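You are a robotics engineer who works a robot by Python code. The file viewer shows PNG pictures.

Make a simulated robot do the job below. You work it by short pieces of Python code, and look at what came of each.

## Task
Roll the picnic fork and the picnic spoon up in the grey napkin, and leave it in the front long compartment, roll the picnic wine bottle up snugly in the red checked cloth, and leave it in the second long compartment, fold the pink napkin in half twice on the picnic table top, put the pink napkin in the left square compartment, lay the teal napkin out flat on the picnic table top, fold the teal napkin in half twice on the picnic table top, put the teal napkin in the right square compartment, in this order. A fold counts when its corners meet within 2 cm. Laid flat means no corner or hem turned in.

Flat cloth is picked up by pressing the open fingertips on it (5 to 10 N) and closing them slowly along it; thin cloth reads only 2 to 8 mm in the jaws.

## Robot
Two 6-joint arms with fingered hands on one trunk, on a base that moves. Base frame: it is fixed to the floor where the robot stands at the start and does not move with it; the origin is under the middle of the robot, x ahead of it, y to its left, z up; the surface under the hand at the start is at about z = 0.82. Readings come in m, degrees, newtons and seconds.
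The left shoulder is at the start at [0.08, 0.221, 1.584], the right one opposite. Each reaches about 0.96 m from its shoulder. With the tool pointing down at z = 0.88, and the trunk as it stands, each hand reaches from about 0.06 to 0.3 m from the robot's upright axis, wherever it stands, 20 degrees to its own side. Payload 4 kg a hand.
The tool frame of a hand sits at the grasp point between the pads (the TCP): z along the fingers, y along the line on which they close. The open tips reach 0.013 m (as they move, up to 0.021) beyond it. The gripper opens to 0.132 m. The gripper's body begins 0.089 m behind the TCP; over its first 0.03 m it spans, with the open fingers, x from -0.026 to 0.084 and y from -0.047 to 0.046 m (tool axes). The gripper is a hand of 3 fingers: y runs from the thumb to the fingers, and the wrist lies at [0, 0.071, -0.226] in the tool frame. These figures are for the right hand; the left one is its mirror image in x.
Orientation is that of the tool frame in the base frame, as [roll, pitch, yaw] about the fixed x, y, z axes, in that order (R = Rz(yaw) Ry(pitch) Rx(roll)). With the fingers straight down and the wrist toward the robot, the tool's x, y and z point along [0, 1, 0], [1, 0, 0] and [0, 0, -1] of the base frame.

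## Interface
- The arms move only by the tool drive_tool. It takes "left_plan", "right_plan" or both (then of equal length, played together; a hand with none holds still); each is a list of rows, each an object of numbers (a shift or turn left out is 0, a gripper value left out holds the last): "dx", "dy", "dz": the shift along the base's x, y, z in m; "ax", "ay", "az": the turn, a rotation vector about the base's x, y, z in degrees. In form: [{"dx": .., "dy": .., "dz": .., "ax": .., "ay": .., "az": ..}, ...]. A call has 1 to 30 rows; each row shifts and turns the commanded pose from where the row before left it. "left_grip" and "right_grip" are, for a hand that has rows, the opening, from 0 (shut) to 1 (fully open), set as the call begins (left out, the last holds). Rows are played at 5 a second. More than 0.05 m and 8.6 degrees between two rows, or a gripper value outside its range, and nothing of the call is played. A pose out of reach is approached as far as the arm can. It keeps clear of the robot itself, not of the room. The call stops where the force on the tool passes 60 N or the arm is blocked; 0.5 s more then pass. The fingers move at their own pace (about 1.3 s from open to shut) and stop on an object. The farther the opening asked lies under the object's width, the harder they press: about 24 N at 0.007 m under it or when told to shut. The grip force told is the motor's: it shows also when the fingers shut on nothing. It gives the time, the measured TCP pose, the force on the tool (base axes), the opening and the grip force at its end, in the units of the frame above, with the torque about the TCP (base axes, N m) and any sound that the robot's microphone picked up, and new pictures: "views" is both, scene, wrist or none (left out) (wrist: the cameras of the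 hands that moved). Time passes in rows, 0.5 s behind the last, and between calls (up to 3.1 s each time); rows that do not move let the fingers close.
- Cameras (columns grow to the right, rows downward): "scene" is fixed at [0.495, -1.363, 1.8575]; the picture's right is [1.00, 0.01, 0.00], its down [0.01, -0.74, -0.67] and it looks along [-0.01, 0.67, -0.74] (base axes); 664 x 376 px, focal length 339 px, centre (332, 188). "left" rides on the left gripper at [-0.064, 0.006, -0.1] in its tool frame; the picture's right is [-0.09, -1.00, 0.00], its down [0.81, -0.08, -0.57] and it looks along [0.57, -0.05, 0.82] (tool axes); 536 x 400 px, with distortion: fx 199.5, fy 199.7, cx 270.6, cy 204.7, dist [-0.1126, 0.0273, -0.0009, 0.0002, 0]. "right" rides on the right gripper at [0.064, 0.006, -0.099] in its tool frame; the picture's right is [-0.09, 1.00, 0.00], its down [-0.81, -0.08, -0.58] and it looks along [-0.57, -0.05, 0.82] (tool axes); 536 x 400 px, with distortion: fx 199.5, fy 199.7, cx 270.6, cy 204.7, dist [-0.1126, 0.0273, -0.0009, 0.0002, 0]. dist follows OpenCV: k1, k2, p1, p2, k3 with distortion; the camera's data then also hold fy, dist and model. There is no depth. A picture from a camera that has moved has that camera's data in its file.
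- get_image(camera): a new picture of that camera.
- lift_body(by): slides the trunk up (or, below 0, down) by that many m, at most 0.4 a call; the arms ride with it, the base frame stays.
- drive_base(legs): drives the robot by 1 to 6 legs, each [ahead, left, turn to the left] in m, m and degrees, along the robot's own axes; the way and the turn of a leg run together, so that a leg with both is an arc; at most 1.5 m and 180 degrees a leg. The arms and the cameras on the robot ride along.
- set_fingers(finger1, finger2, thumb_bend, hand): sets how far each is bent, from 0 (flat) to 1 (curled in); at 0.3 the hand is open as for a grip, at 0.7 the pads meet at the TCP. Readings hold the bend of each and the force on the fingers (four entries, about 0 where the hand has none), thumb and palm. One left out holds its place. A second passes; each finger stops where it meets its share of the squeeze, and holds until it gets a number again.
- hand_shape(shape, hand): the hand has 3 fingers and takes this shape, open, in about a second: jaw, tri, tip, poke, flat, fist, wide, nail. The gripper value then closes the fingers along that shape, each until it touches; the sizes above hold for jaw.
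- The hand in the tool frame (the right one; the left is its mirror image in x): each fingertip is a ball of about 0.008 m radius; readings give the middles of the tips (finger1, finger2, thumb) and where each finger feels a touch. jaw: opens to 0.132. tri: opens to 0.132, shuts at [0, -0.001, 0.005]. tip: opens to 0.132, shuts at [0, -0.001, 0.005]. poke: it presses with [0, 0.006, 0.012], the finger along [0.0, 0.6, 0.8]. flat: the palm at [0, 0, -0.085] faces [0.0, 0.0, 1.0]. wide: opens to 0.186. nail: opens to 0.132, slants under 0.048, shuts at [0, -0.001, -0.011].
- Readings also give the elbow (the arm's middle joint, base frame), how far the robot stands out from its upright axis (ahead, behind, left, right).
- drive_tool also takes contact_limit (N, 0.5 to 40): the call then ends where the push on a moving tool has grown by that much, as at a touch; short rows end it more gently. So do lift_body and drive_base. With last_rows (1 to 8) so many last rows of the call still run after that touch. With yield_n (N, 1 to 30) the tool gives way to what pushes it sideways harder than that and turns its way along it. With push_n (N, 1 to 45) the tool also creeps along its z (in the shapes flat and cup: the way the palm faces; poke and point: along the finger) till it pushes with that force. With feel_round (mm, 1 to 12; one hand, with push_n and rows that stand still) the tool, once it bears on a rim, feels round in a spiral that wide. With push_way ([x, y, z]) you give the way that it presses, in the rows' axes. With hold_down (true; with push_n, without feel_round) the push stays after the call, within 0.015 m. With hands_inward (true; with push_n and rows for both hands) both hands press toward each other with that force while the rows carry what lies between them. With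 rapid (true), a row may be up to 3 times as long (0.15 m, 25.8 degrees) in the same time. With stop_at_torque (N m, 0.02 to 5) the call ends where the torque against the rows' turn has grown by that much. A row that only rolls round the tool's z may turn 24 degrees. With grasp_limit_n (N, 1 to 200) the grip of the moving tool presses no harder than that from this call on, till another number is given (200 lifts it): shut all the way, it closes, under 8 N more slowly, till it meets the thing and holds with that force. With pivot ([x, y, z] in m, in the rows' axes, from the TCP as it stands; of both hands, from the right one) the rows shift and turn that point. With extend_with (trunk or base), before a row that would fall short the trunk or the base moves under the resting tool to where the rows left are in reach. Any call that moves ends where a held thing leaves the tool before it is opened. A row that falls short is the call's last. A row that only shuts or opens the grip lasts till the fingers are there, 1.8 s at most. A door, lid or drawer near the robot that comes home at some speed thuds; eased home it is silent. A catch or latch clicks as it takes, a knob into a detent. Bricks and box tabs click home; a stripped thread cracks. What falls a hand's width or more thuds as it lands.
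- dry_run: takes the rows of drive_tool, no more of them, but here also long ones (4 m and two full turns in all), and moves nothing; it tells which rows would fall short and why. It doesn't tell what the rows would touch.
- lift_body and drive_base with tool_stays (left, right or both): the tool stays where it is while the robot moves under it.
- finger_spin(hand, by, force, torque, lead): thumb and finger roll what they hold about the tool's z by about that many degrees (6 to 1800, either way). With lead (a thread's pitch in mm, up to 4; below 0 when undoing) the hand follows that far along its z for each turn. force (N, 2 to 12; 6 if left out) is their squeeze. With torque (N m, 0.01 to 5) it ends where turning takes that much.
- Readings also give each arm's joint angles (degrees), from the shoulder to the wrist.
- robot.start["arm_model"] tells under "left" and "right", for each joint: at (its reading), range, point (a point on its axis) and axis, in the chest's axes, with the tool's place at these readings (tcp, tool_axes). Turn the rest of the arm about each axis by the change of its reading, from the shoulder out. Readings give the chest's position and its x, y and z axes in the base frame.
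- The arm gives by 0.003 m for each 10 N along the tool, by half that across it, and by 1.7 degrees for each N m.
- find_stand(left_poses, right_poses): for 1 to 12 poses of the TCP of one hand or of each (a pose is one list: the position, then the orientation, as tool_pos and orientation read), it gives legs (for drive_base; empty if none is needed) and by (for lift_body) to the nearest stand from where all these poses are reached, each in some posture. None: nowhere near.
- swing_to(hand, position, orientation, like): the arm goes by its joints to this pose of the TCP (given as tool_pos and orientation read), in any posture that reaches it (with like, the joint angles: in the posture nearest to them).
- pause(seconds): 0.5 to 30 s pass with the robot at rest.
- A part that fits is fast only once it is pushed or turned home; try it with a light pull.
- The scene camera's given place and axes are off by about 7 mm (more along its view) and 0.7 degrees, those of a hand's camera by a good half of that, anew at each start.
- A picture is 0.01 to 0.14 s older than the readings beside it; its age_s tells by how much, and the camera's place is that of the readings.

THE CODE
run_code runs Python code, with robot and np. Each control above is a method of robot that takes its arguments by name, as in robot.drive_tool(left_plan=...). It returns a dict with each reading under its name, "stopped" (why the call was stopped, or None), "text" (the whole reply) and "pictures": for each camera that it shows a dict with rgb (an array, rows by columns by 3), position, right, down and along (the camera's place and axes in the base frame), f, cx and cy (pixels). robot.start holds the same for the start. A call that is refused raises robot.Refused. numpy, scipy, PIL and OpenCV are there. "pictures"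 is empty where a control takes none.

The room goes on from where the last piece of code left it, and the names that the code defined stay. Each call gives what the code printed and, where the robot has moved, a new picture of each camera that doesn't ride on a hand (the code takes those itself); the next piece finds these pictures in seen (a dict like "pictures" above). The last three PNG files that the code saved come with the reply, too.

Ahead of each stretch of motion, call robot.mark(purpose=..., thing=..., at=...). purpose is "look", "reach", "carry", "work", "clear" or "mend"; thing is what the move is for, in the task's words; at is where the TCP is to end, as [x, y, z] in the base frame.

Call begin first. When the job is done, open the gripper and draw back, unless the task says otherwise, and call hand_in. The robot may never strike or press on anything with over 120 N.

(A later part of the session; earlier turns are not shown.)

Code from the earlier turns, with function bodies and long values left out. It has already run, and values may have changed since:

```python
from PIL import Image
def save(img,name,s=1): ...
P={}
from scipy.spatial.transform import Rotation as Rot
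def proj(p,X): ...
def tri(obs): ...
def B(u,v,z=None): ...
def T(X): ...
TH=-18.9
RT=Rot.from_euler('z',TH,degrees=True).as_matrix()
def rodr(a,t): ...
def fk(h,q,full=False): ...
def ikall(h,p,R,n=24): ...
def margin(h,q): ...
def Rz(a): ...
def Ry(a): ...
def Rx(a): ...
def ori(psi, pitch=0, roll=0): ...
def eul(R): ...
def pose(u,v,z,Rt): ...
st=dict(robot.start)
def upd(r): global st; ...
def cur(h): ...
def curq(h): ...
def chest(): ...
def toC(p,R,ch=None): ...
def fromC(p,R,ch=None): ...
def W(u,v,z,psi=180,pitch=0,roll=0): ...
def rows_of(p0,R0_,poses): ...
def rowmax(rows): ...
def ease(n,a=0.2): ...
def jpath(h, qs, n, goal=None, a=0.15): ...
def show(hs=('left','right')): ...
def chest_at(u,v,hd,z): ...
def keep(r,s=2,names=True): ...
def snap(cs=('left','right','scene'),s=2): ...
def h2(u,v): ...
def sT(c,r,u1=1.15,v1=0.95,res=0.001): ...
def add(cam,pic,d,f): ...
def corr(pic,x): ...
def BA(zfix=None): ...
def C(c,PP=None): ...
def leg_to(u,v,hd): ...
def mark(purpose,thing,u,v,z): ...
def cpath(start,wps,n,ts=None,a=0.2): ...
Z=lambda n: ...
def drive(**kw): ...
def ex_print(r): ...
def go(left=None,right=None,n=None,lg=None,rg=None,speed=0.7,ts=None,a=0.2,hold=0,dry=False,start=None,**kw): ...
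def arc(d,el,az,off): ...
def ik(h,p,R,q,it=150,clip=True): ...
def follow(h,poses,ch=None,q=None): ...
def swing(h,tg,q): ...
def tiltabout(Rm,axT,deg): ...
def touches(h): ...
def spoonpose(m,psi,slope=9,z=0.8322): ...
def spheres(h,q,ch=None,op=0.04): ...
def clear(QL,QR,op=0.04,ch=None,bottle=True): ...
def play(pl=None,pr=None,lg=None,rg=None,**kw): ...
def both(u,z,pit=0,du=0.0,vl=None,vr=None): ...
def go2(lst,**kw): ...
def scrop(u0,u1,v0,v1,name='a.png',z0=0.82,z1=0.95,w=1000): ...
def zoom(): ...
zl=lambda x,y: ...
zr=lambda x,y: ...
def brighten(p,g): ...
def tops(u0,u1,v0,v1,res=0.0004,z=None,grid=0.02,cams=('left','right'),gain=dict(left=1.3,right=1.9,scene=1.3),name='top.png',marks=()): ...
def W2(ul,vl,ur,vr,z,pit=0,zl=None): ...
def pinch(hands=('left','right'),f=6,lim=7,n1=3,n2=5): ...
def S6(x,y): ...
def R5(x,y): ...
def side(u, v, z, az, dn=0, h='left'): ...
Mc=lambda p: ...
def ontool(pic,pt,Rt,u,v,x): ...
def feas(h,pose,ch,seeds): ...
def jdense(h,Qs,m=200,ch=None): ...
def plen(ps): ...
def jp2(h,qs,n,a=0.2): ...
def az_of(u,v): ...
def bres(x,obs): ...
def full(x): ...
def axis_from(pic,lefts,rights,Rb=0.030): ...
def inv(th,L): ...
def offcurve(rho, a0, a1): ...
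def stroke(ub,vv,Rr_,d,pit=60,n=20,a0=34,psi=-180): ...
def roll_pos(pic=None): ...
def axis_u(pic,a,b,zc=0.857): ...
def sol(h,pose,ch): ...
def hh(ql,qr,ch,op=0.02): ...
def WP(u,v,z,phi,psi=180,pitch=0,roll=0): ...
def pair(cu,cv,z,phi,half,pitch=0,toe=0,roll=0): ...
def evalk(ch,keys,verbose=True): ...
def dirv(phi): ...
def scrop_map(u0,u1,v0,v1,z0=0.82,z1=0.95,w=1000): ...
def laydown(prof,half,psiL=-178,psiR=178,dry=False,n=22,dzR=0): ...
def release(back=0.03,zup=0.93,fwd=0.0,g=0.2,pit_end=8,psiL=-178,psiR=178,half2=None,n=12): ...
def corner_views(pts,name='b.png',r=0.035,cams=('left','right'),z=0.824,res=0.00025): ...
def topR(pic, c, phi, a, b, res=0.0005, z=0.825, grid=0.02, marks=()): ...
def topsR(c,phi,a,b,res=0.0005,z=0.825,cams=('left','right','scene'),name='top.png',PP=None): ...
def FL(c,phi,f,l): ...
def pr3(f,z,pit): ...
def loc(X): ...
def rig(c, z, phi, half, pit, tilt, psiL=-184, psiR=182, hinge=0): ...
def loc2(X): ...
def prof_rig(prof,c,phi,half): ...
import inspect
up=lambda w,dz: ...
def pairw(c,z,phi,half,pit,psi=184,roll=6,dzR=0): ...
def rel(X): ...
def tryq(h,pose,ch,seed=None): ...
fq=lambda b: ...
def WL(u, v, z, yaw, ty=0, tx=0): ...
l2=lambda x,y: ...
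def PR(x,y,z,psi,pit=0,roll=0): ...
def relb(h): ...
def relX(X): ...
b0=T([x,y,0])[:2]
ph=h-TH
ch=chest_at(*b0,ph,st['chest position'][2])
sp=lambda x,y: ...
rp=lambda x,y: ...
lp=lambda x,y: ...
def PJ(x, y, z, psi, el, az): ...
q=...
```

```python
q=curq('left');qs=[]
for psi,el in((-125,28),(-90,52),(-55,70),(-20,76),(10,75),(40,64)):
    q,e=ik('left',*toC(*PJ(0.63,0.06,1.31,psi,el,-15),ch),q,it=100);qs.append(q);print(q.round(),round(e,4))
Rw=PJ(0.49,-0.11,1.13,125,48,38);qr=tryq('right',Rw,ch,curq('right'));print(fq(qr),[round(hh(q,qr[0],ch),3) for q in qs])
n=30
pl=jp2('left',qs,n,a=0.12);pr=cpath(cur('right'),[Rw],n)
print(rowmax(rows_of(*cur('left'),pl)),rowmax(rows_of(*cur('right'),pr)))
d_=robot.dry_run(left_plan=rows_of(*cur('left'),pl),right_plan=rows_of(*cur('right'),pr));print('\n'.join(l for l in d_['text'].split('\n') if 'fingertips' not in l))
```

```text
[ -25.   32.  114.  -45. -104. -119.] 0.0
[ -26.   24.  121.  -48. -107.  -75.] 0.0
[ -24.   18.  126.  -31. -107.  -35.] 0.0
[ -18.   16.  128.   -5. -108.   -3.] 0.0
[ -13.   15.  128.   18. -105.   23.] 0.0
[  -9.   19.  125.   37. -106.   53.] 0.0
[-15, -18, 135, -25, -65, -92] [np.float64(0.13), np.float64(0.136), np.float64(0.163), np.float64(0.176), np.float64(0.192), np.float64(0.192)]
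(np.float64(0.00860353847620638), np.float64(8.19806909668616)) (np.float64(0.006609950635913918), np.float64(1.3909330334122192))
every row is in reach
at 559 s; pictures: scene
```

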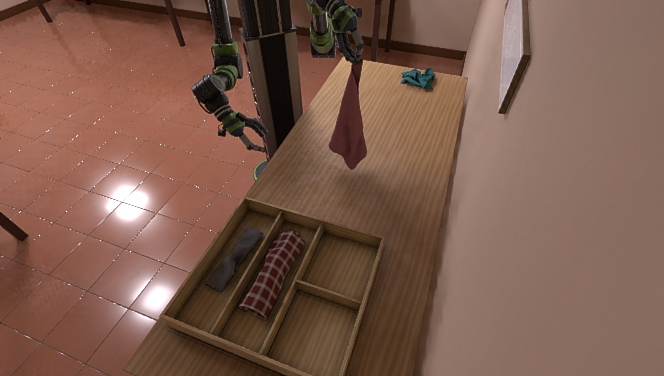

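```python
mark('mend','pink napkin',*FL(b0,ph,0.63,0.06),1.31)
play(pl,pr,lg=0,rg=0.4)
show();snap()
def look3():
    save(np.clip(P['left']['rgb']*1.9,0,255).astype(np.uint8),'left.png',2)
    save(np.clip(P['right']['rgb'][100:400,130:430][::-1,::-1]*2.4,0,255).astype(np.uint8),'right.png',3.5)
    save(np.clip(P['scene']['rgb'][55:190,290:400]*2.2,0,255).astype(np.uint8),'a.png',7.5)
look3()
```

```text
left uvz [ 0.624 -0.166  1.307] z-ax [ 0.44 -0.78 -0.44] y-ax [0.84 0.19 0.51] F [ 0.4 -0.4 -0.3] open 0.0001 grip 13.8 q [  -8.   19.  125.   38. -106.   53.] ff [0.0, 0.0, 0.0, 0.0, 0.0, 0.1]
right uvz [ 0.404 -0.185  1.129] z-ax [ 0.74 -0.1  -0.67] y-ax [0.16 0.99 0.04] F [-0.6 -0.  -0.4] open 0.0524 grip 0.0 q [-16. -18. 135. -25. -64. -91.] ff [0.1, 0.0, 0.0, 0.0, 0.0, 0.1]
t 565.5 stopped None base [0.138 0.24 ] -45.3 chest z 1.531
at 567 s; pictures: scene, left.png, right.png, a.png
```

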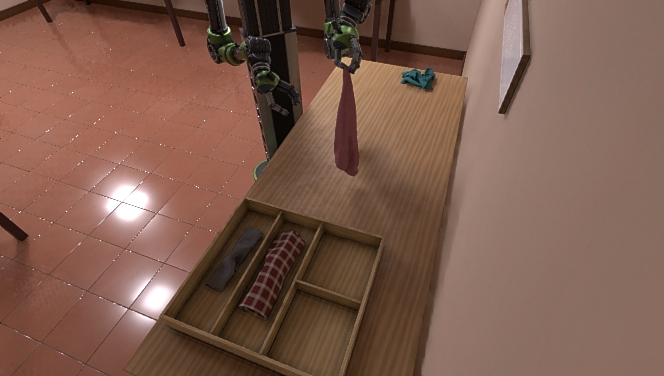

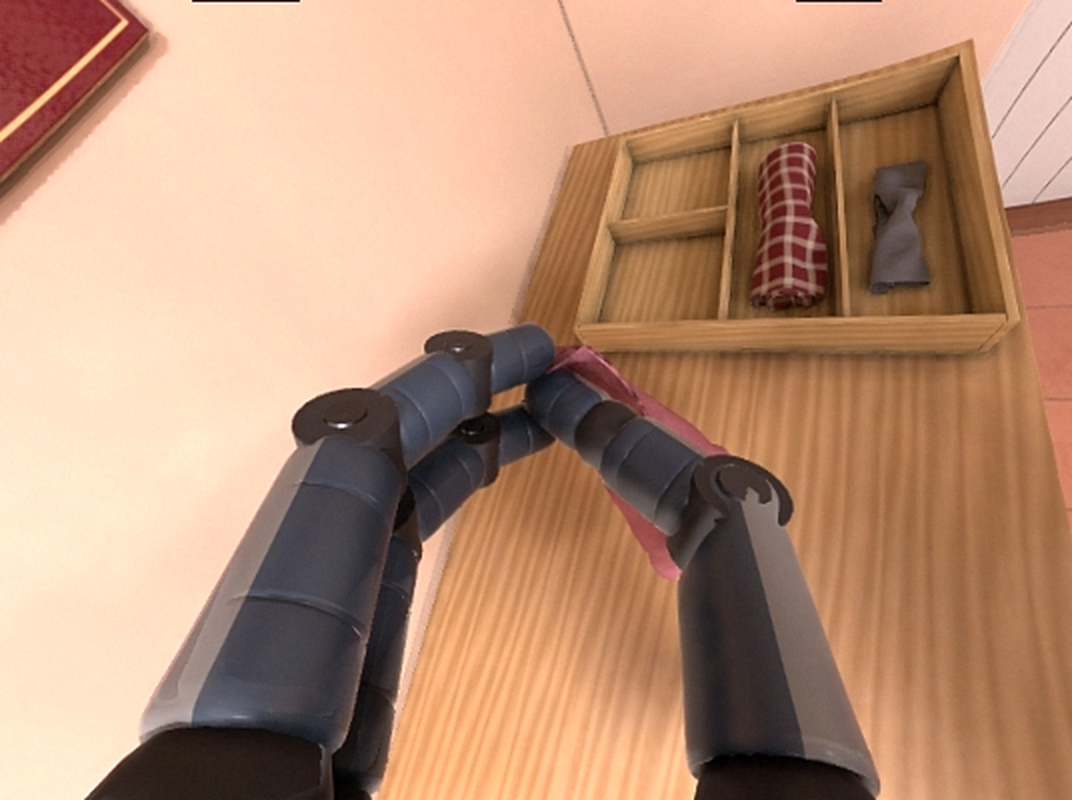

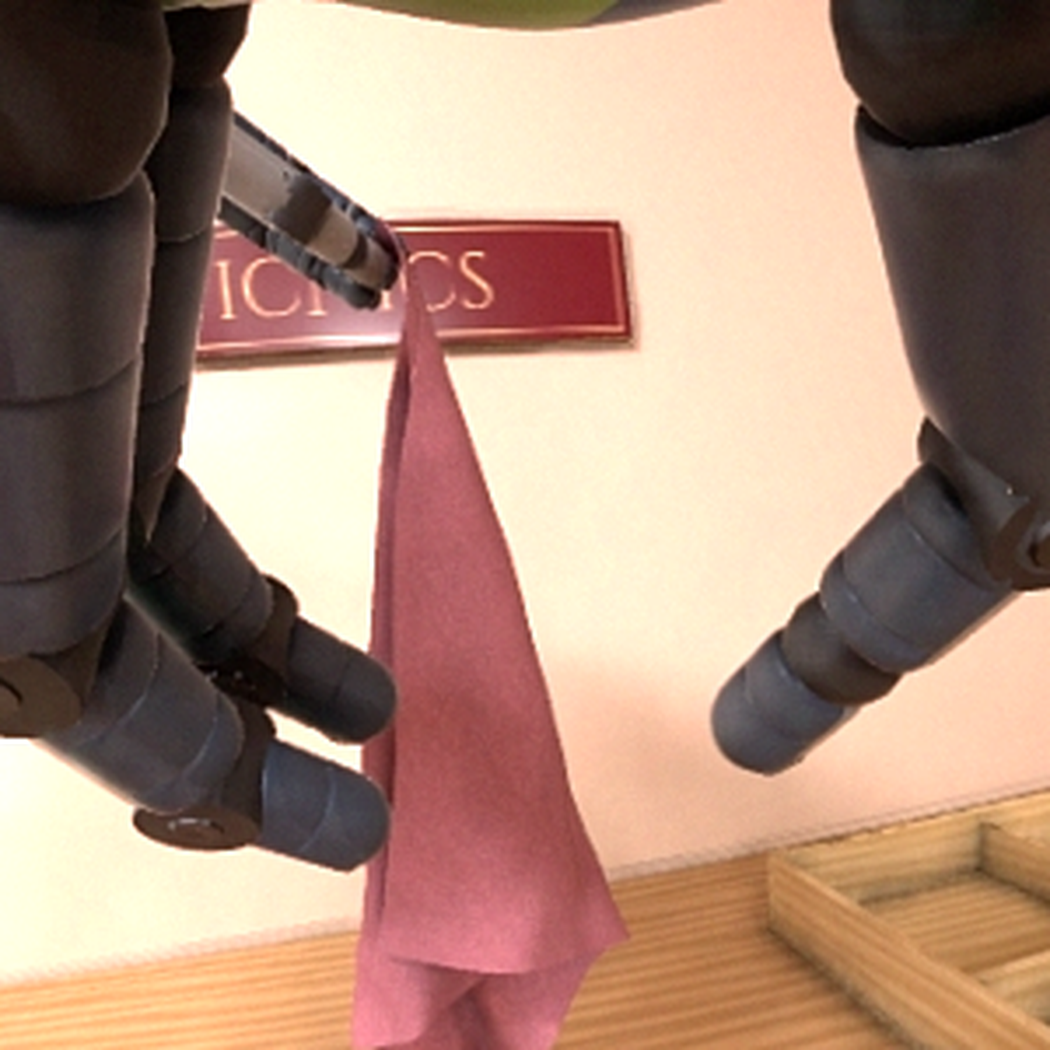

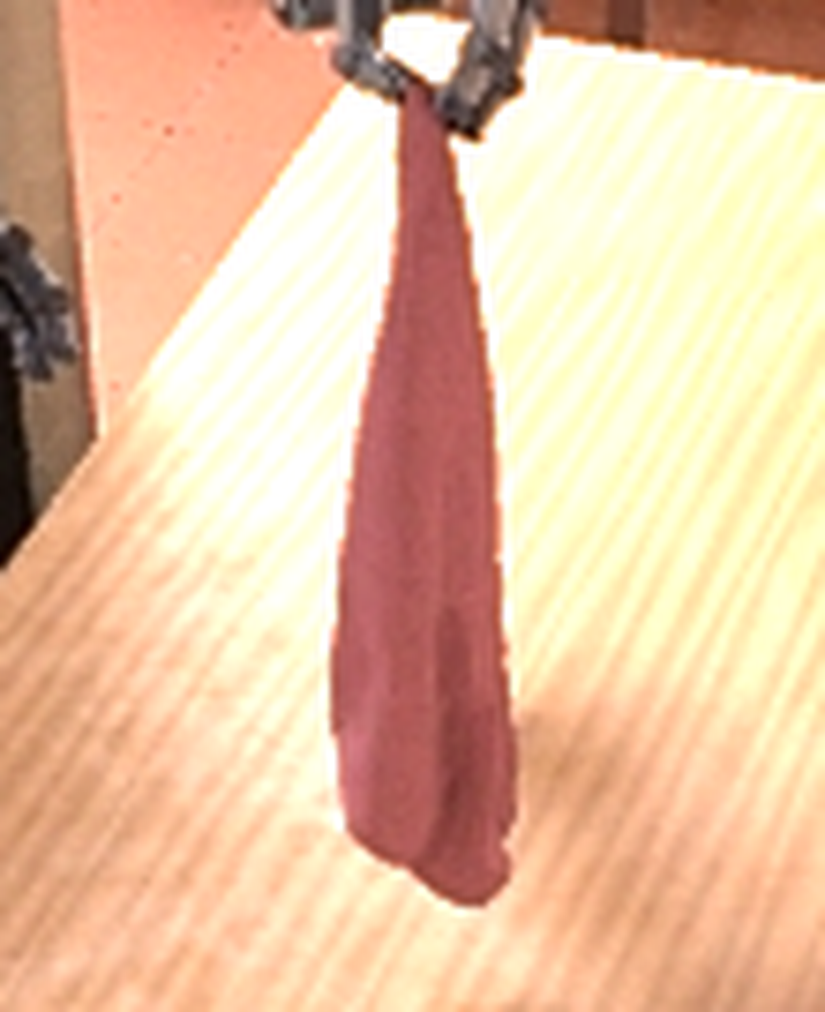

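```python
q=curq('left');qs=[]
for psi,el in((65,50),(90,35),(112,25)):
    q,e=ik('left',*toC(*PJ(0.63,0.06,1.315,psi,el,-15),ch),q,it=100);qs.append(q);print(q.round(),round(e,4),round(hh(q,curq('right'),ch),3))
pl=jp2('left',qs,15,a=0.25);print(rowmax(rows_of(*cur('left'),pl)))
mark('mend','pink napkin',*FL(b0,ph,0.63,0.06),1.315)
play(pl,None,lg=0)
show(('left',));snap()
def look3():
    save(np.clip(P['left']['rgb'][60:330,130:430]*1.9,0,255).astype(np.uint8),'left.png',3)
    save(np.clip(P['right']['rgb'][50:350,130:430][::-1,::-1]*2.4,0,255).astype(np.uint8),'right.png',3.5)
    save(np.clip(P['scene']['rgb'][55:190,290:400]*2.2,0,255).astype(np.uint8),'a.png',7.5)
look3()
```

```text
[  -7.   24.  122.   46. -104.   83.] 0.0 0.215
[  -8.   29.  118.   44. -100.  113.] 0.0 0.222
[ -9.  31. 117.  36. -97. 135.] 0.0 0.211
(np.float64(0.002455814130941681), np.float64(6.673258872389745))
left uvz [ 0.621 -0.165  1.315] z-ax [ 0.22 -0.36 -0.91] y-ax [ 0.42  0.87 -0.25] F [-0.5 -0.5 -0.6] open 0.0001 grip 13.6 q [-10.  31. 118.  35. -98. 136.] ff [0.0, 0.1, 0.1, 0.1, 0.0, 0.0]
t 570.0 stopped None base [0.138 0.24 ] -45.3 chest z 1.5296
at 571 s; pictures: scene, left.png, right.png, a.png
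```

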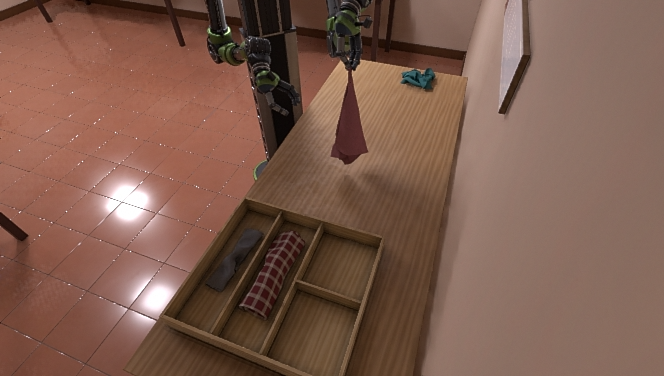

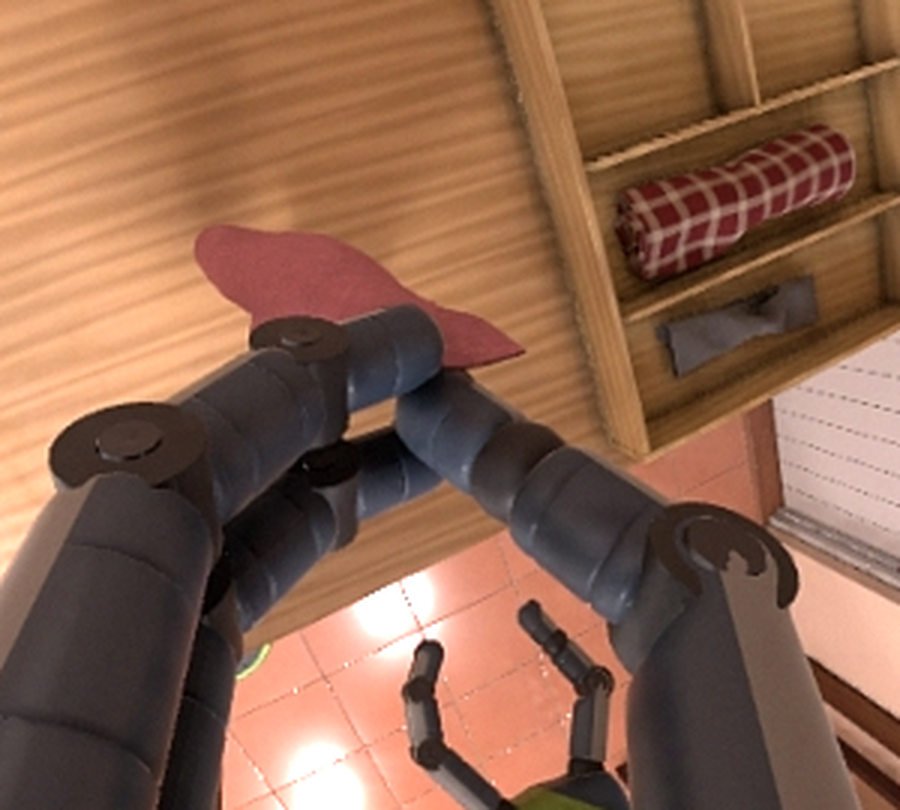

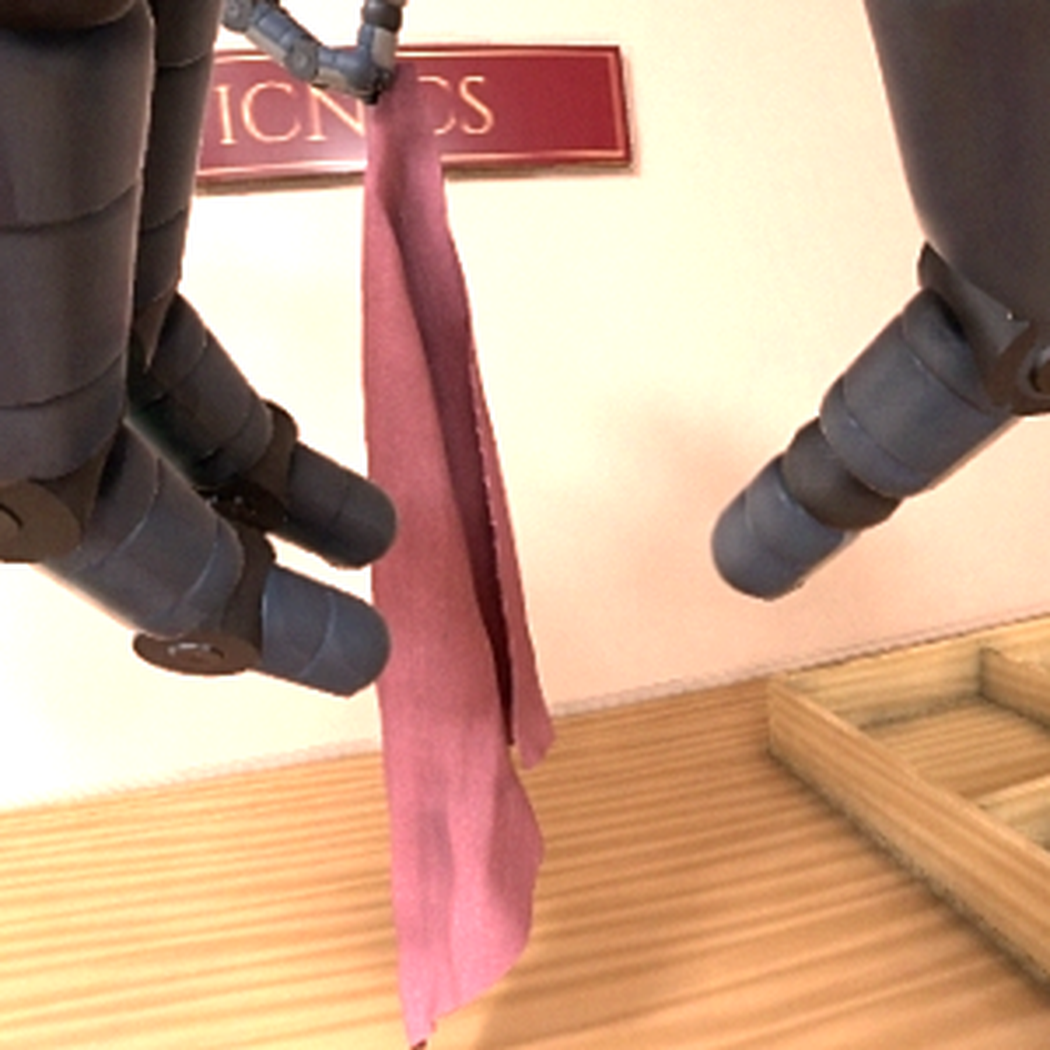

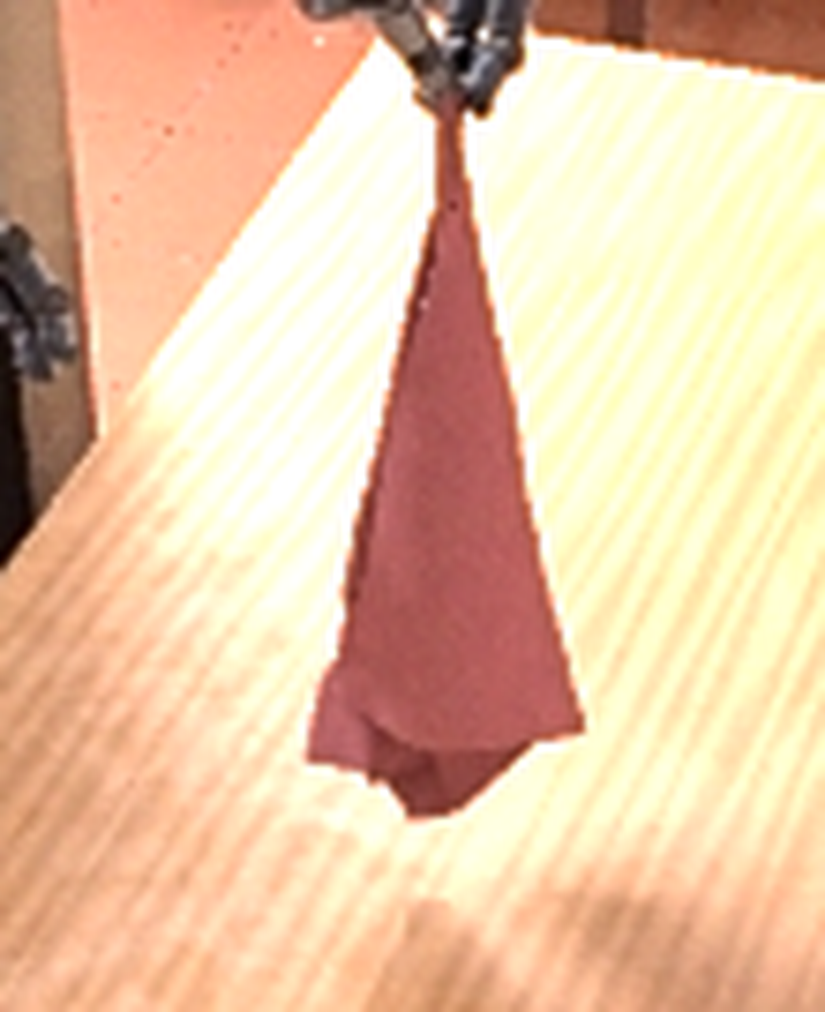

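```python
obs=[]
for i in range(4):
    r=upd(robot.pause(seconds=0.7));snap(('right','scene'));obs.append({k:dict(P[k]) for k in('right','scene')})
Image.fromarray(np.hstack([np.clip(o['right']['rgb'][50:300,250:340][::-1,::-1]*2.4,0,255).astype(np.uint8) for o in obs])).resize((1440,1000),Image.LANCZOS).save('right.png')
Image.fromarray(np.hstack([np.clip(o['scene']['rgb'][100:180,322:378]*2.4,0,255).astype(np.uint8) for o in obs])).resize((1792,640),Image.LANCZOS).save('a.png')
```

```text
at 578 s; pictures: scene, right.png, a.png
```

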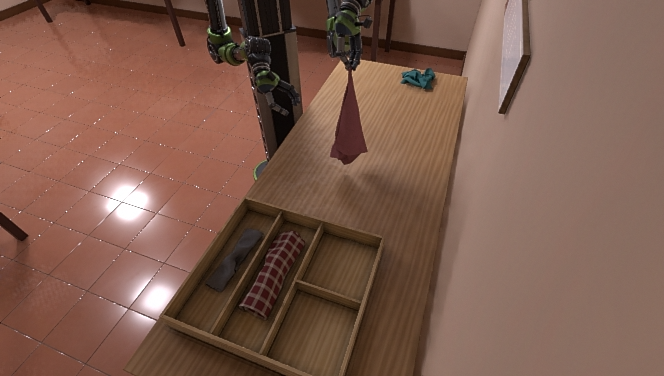

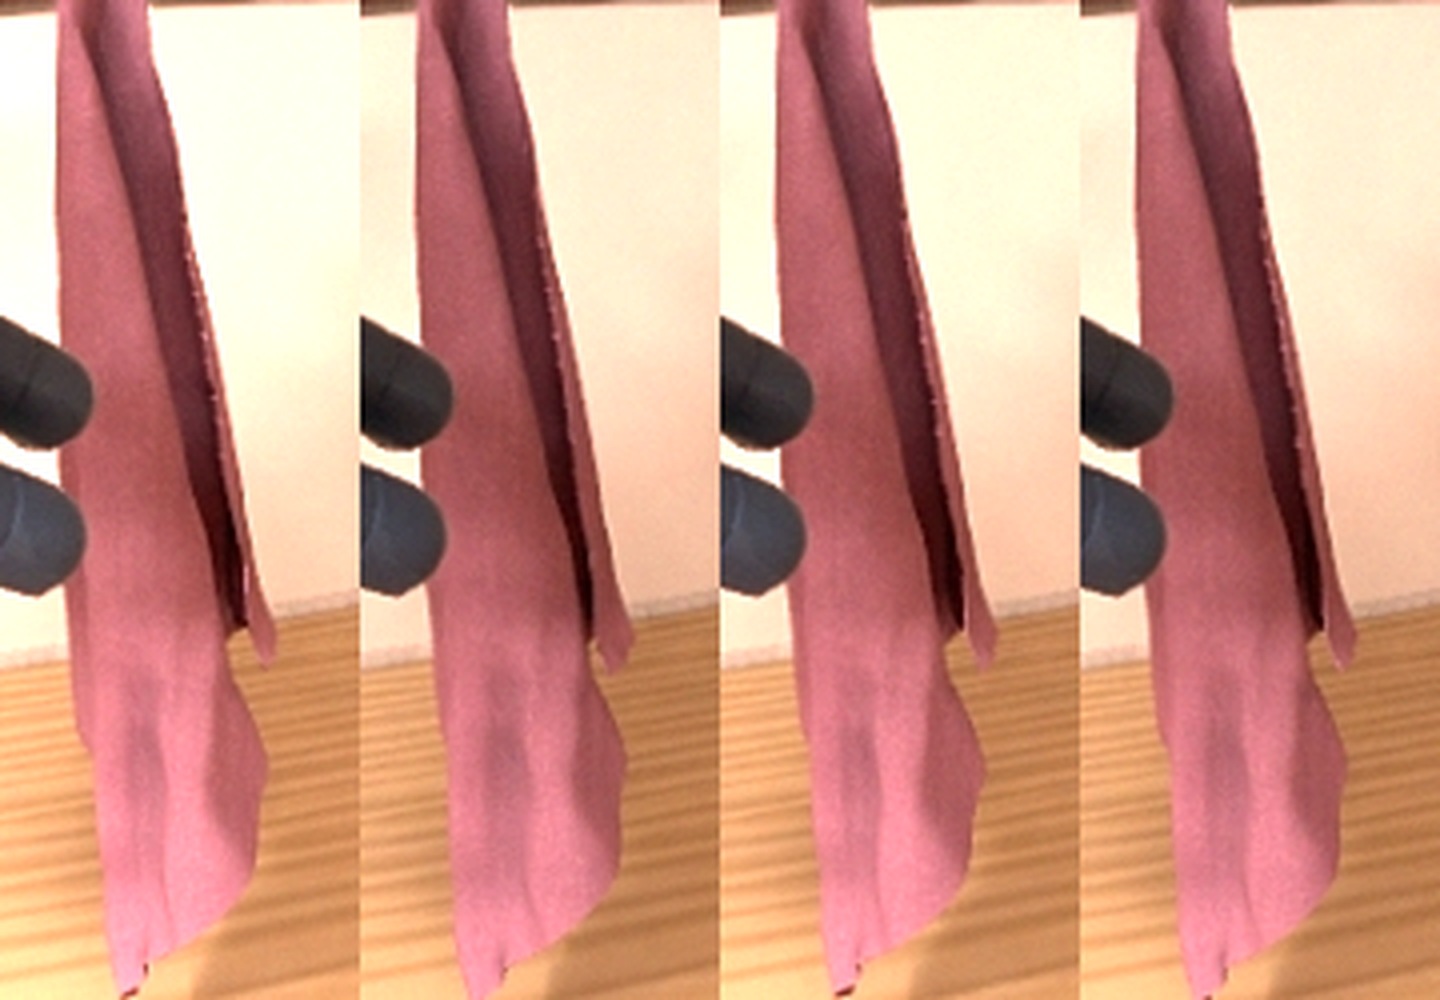

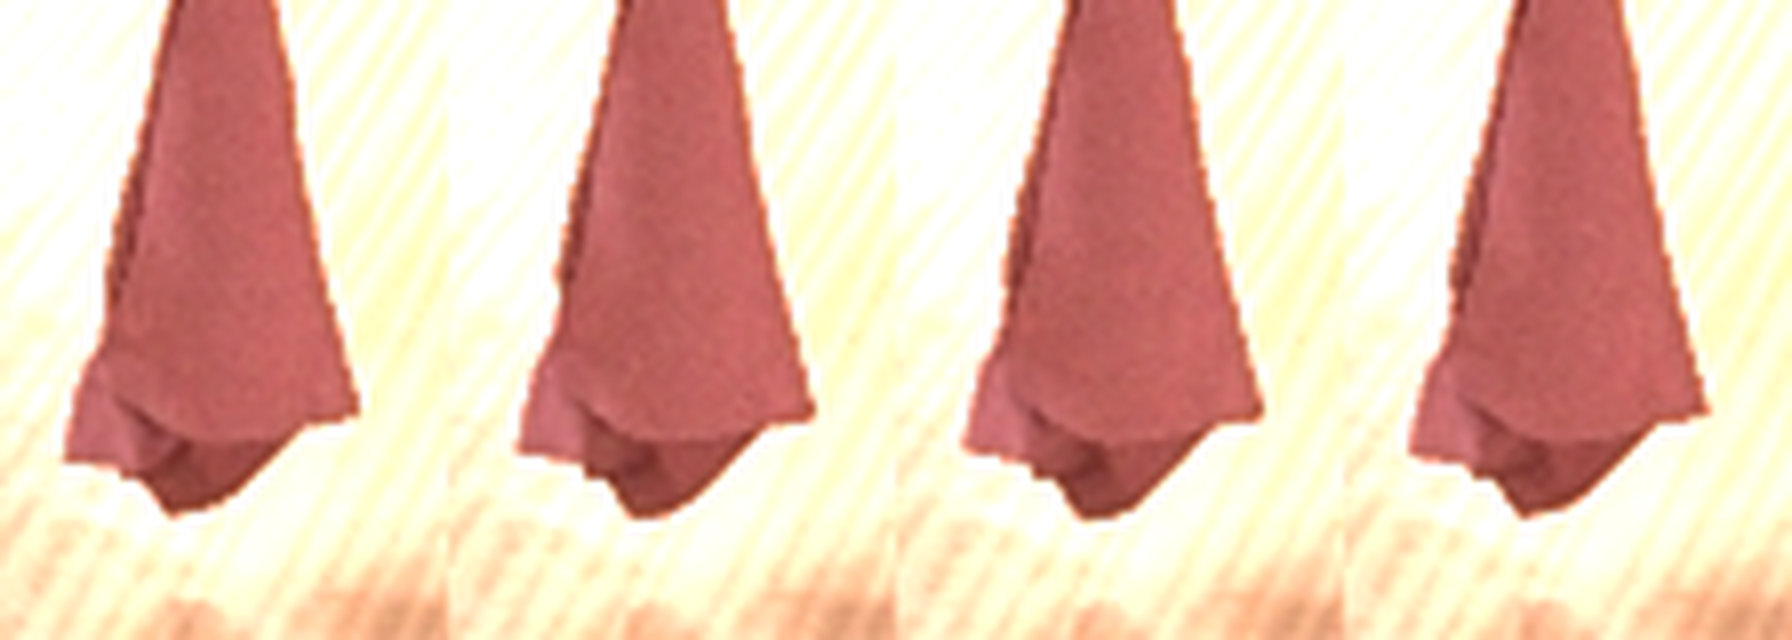

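```python
sp=lambda x,y:(322+(x+.5)/8-.5,100+(y+.5)/8-.5);rp=lambda x,y:(339-((x+.5)/4-.5),299-((y+.5)/4-.5))
for a_,b_ in(((115,385),(245,645)),((115,385),(260,670)),((226,440),(260,670)),((226,440),(275,640)),((362,412),(275,640)),((362,412),(232,635)),((125,290),(232,550)),((145,170),(212,400)),((66,452),(265,770)),((66,452),(255,870))):
    X,e=tri([(C('scene'),*sp(*a_)),(C('right'),*rp(*b_))]);print(a_,b_,relX(X),T(X).round(3),np.round(e,4))
```

```text
(115, 385) (245, 645) [0.635 0.009 1.006] [ 0.591 -0.205  1.006] [0.002 0.002]
(115, 385) (260, 670) [0.633 0.006 0.999] [ 0.587 -0.205  0.999] [0.003 0.003]
(226, 440) (260, 670) [0.673 0.042 0.977] [ 0.641 -0.209  0.977] [0.009 0.009]
(226, 440) (275, 640) [0.683 0.037 0.988] [ 0.644 -0.219  0.988] [0.008 0.008]
(362, 412) (275, 640) [0.71  0.078 0.985] [ 0.692 -0.21   0.985] [0.032 0.032]
(362, 412) (232, 635) [0.702 0.09  0.983] [ 0.696 -0.195  0.983] [0.023 0.023]
(125, 290) (232, 550) [0.631 0.012 1.051] [ 0.59  -0.199  1.051] [0.004 0.004]
(145, 170) (212, 400) [0.633 0.019 1.114] [ 0.597 -0.197  1.114] [0.009 0.009]
(66, 452) (265, 770) [ 0.621 -0.008  0.96 ] [ 0.568 -0.206  0.96 ] [0.006 0.006]
(66, 452) (255, 870) [ 0.6   -0.005  0.934] [ 0.556 -0.19   0.934] [0.002 0.002]
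at 578 s; pictures: none, as the robot has not moved
```

```python
def PT(p,azT,el,dpsi=0):
    az=azT-ph;w=PJ(0,0,0,90+az+dpsi,el,az);return B(*p),w[1]
def from_fingers(f,azT,el,op):
    R=RT.T@PT((0,0,0),azT,el)[1];return np.array(f)-R@np.array([0,op/2+0.008,0.005])
g1=from_fingers((0.555,-0.200,1.03),33,47,0.045);print(g1)
Rw=PT(g1,33,47);qr=tryq('right',Rw,ch,curq('right'));print(fq(qr),round(hh(curq('left'),qr[0],ch),3))
mark('reach','pink napkin',*g1)
go(None,Rw,n=12,rg=0.34)
show(('right',));snap(('right','scene'))
def look2():
    save(np.clip(P['right']['rgb'][90:330,160:400][::-1,::-1]*2.4,0,255).astype(np.uint8),'right.png',4.3)
    save(np.clip(P['scene']['rgb'][95:180,300:385]*2.2,0,255).astype(np.uint8),'a.png',10)
look2()
```

```text
[ 0.569 -0.228  1.033]
[-6, 11, 88, 28, -46, -153] 0.198
right uvz [ 0.568 -0.23   1.034] z-ax [ 0.61  0.4  -0.68] y-ax [-0.54  0.84  0.01] F [ 0.2  0.1 -0.2] open 0.0427 grip 0.1 q [  -6.   11.   89.   28.  -47. -153.] ff [0.1, 0.0, 0.0, 0.1, 0.1, 0.0]
t 580.8 stopped None base [0.138 0.24 ] -45.3 chest z 1.5311
at 581 s; pictures: scene, right.png, a.png
```

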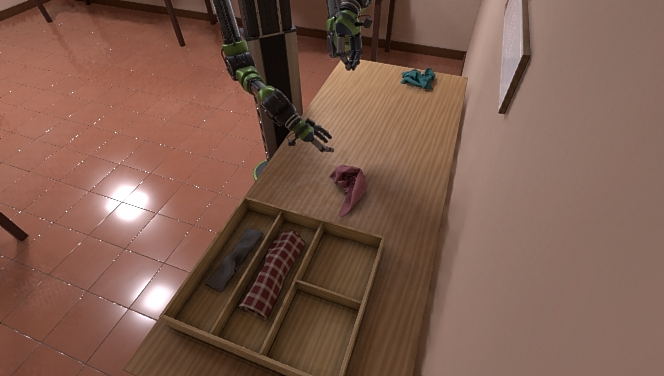

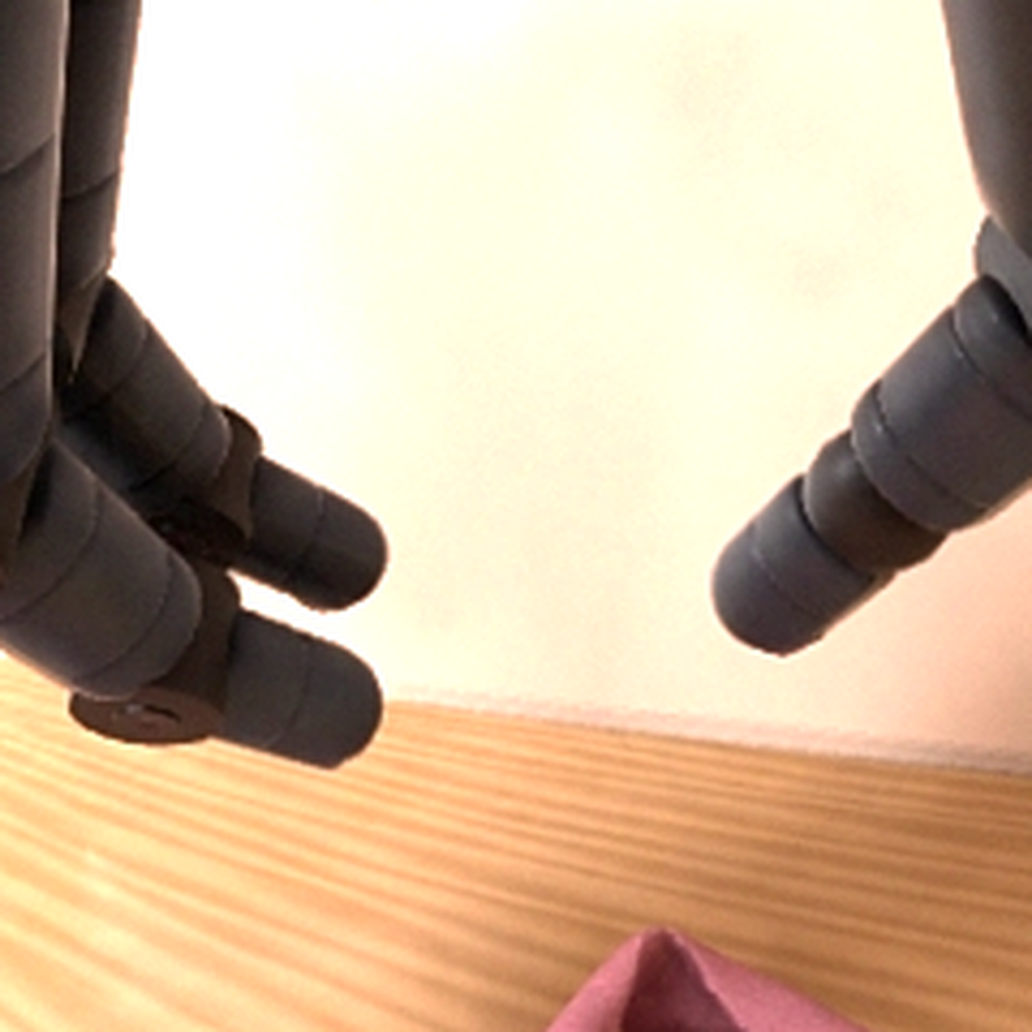

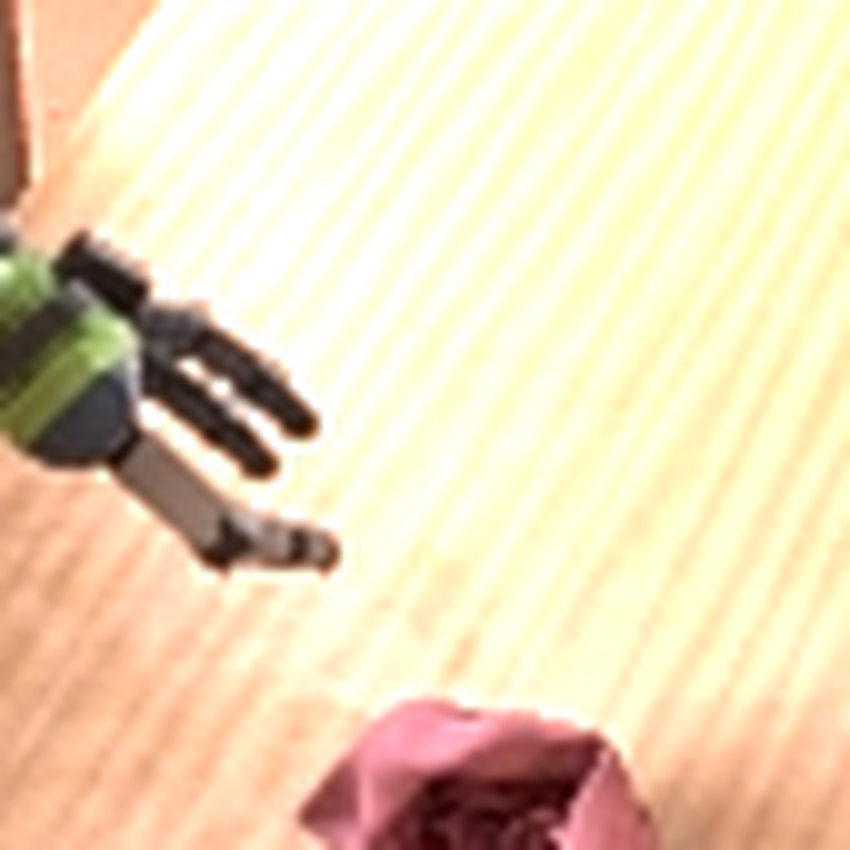

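```python
snap();show()
PF={k:dict(v) for k,v in P.items()}
tops(0.46,0.80,-0.44,-0.06,res=0.0006,z=0.83,cams=('left','right','scene'),name='top.png',gain=dict(left=1.9,right=2.3,scene=1.8))
scrop(0.48,0.76,-0.42,-0.08,z1=0.92)
save(np.clip(P['right']['rgb'][0:150,170:350][::-1,::-1]*2.4,0,255).astype(np.uint8),'right.png',6)
```

```text
left uvz [ 0.621 -0.165  1.315] z-ax [ 0.22 -0.36 -0.91] y-ax [ 0.42  0.87 -0.25] F [-0.6  0.3 -0.4] open 0.0001 grip 13.4 q [-10.  31. 118.  35. -98. 136.] ff [0.1, 0.1, 0.0, 0.0, 0.1, 0.0]
right uvz [ 0.568 -0.23   1.034] z-ax [ 0.61  0.4  -0.68] y-ax [-0.54  0.84  0.01] F [ 0.2  0.1 -0.2] open 0.0427 grip 0.1 q [  -6.   11.   89.   28.  -47. -153.] ff [0.1, 0.0, 0.0, 0.1, 0.1, 0.0]
t 580.8 stopped None base [0.138 0.24 ] -45.3 chest z 1.5311
at 581 s; pictures: top.png, a.png, right.png
```

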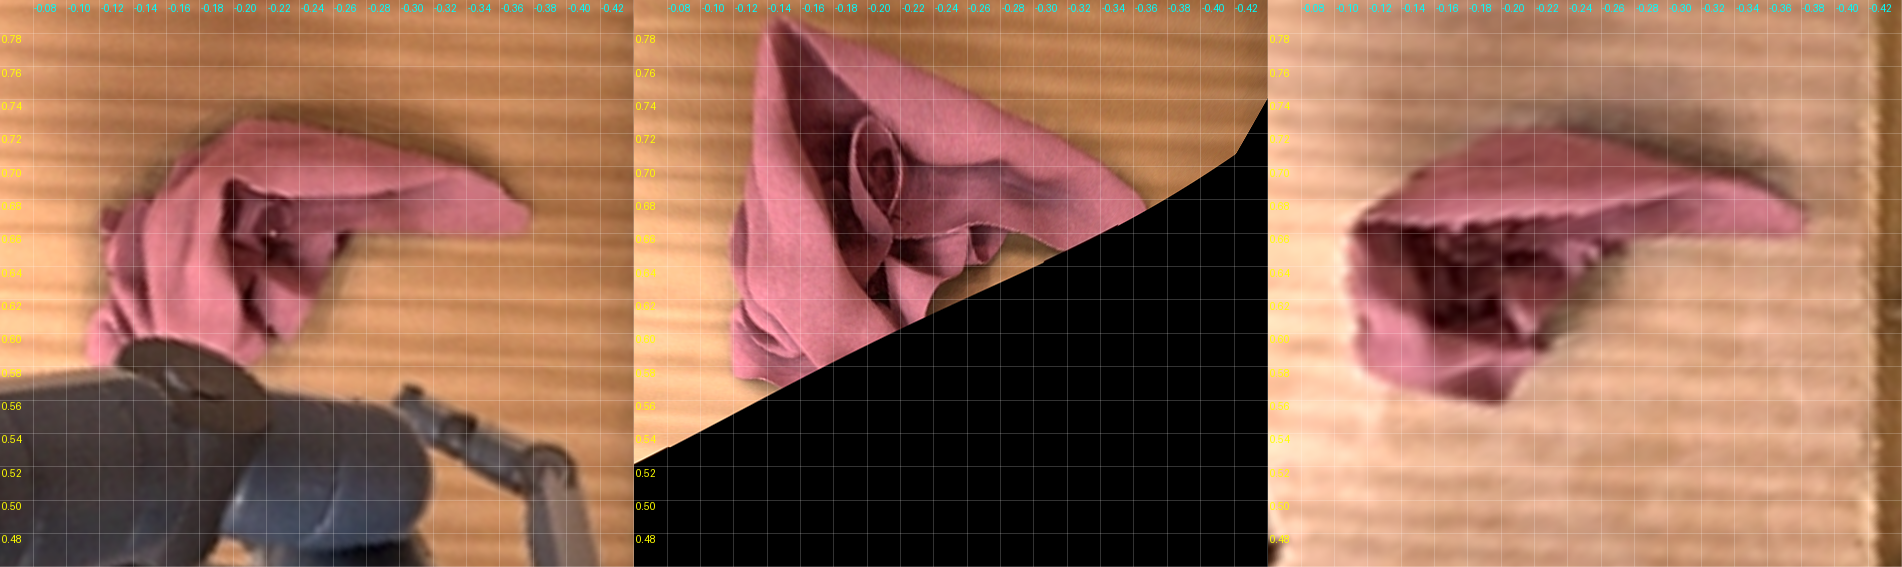

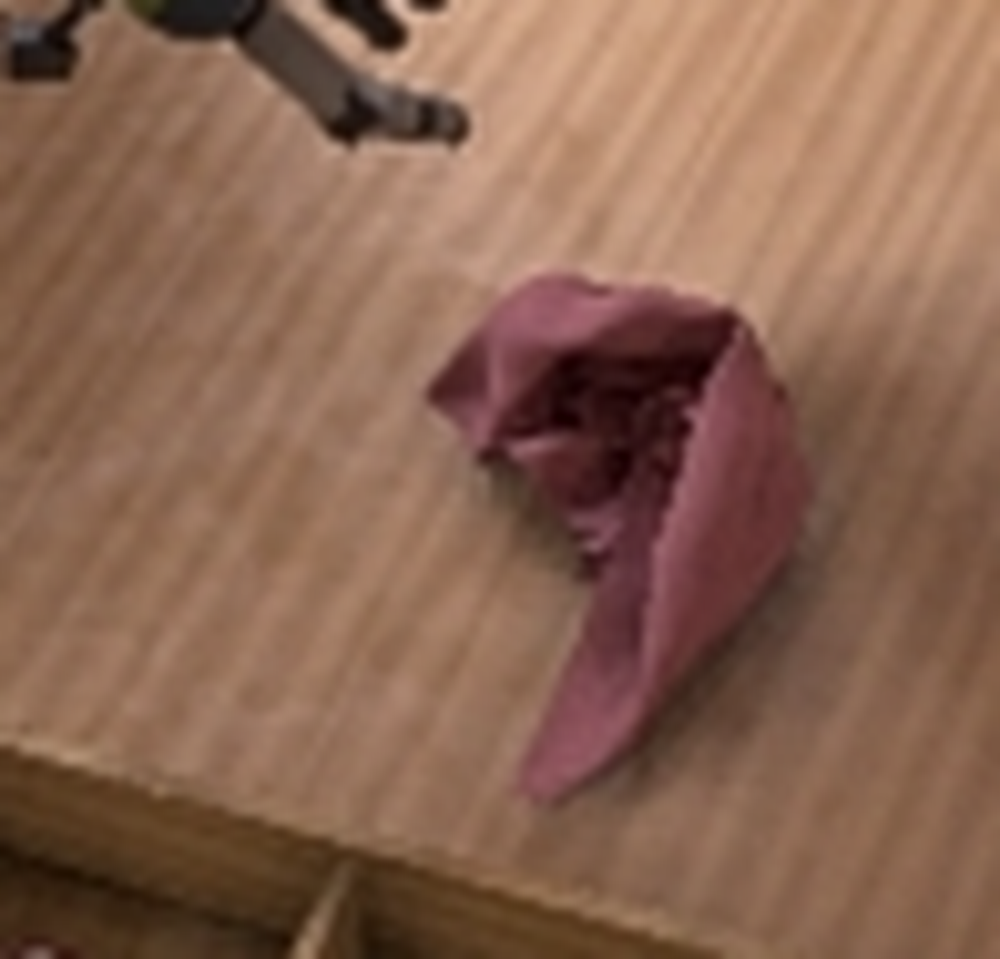

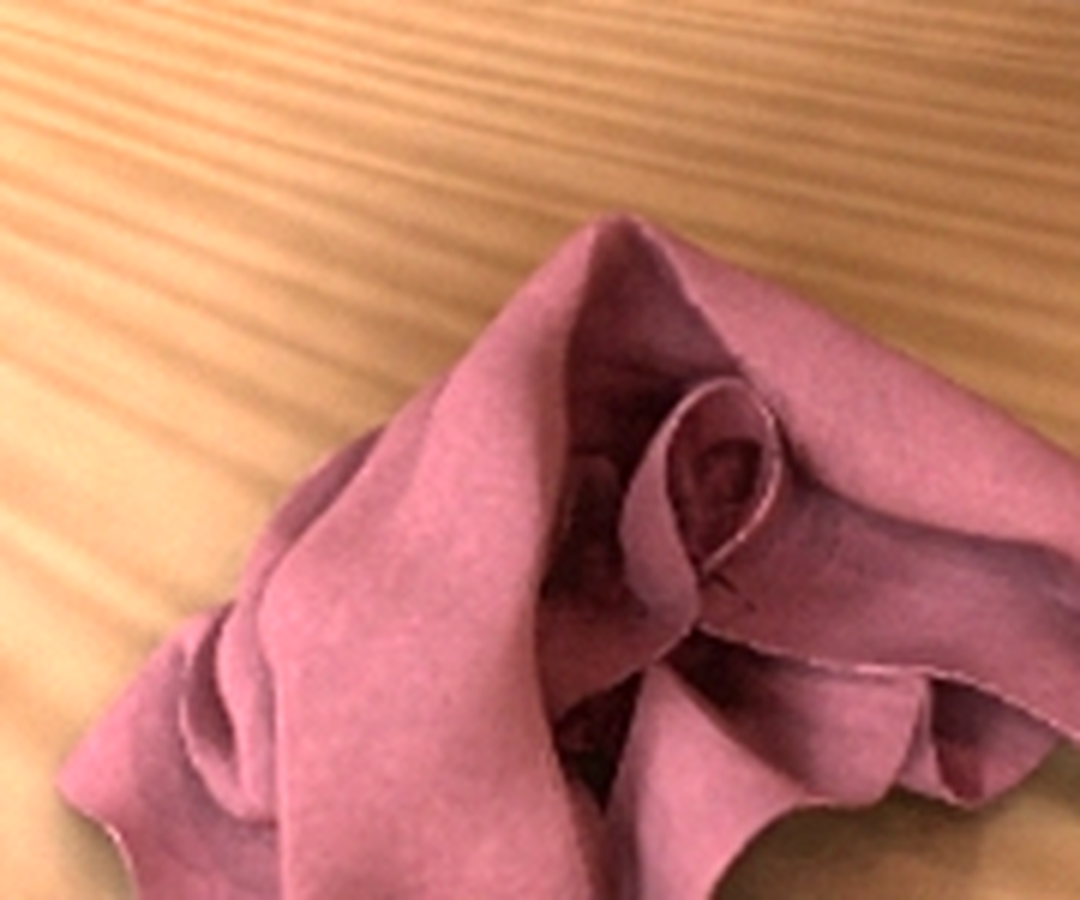

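```python
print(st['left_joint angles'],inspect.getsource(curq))
qL=tryq('left',PR(0.47,0.13,1.03,-178,8,-6),ch)[0];qR=tryq('right',PR(0.55,-0.14,1.03,178,8,6),ch)[0];print(qL.round(),qR.round())
q0=curq('left')
for s in np.linspace(0,1,9):
    q=q0+(qL-q0)*s;qr=curq('right')+(qR-curq('right'))*min(1,2*s);print(relX(fromC(*fk('left',q))[0]),round(hh(q,qr,ch),3))
pl=jp2('left',[qL],20,a=0.15);print(rowmax(rows_of(*cur('left'),pl)))
```

```text
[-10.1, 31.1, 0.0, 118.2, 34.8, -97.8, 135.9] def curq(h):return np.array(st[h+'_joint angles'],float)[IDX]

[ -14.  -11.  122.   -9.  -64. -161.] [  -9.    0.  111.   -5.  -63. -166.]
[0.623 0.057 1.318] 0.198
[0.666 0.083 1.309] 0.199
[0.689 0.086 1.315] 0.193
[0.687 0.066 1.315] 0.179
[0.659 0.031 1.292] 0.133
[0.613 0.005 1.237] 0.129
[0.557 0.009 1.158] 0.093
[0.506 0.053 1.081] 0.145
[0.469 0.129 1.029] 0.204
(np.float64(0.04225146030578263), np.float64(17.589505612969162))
at 581 s; pictures: none, as the robot has not moved
```

```python
n=22
pl=jp2('left',[qL],n,a=0.15);pr=cpath(cur('right'),[PR(0.52,-0.135,1.03,178,8,6)],12);pr+= [pr[-1]]*(n-12)
mark('mend','pink napkin',0.60,-0.16,1.03)
play(pl,pr,lg=0.3,rg=0.3,rapid=True)
def drive_to(u,v,hd):
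    global b0,ph,ch
    r=upd(robot.drive_base(legs=[leg_to(u,v,hd)]))
    if r['stopped']:print('STOPPED',r['stopped'])
    x,y,h=st['robot x, y, heading'];b0=T([x,y,0])[:2];ph=h-TH;ch=chest_at(*b0,ph,st['chest position'][2])
drive_to(0.125,-0.205,-10)
show();snap()
tops(0.50,0.78,-0.42,-0.08,res=0.0004,z=0.83,cams=('left','right'),name='top.png',gain=dict(left=1.9,right=2.3,scene=1.8))
```

```text
left uvz [ 0.616 -0.154  1.03 ] z-ax [ 0.11 -0.13 -0.99] y-ax [-0.99  0.11 -0.13] F [ 0.1 -1.1 -0.1] open 0.0395 grip 0.1 q [ -14.  -11.  122.   -8.  -64. -161.] ff [0.0, 0.1, 0.0, 0.0, 0.0, 0.0]
right uvz [ 0.622 -0.419  1.029] z-ax [ 0.16  0.08 -0.98] y-ax [-0.97  0.2  -0.14] F [ 0.3  0.  -0.1] open 0.0392 grip 0.0 q [ -11.   -5.  116.   -6.  -63. -164.] ff [0.0, 0.0, 0.0, 0.1, 0.1, 0.1]
t 590.1 stopped None base [ 0.135 -0.207] -9.2 chest z 1.5299
at 590 s; pictures: scene, left.png, right.png, top.png
```

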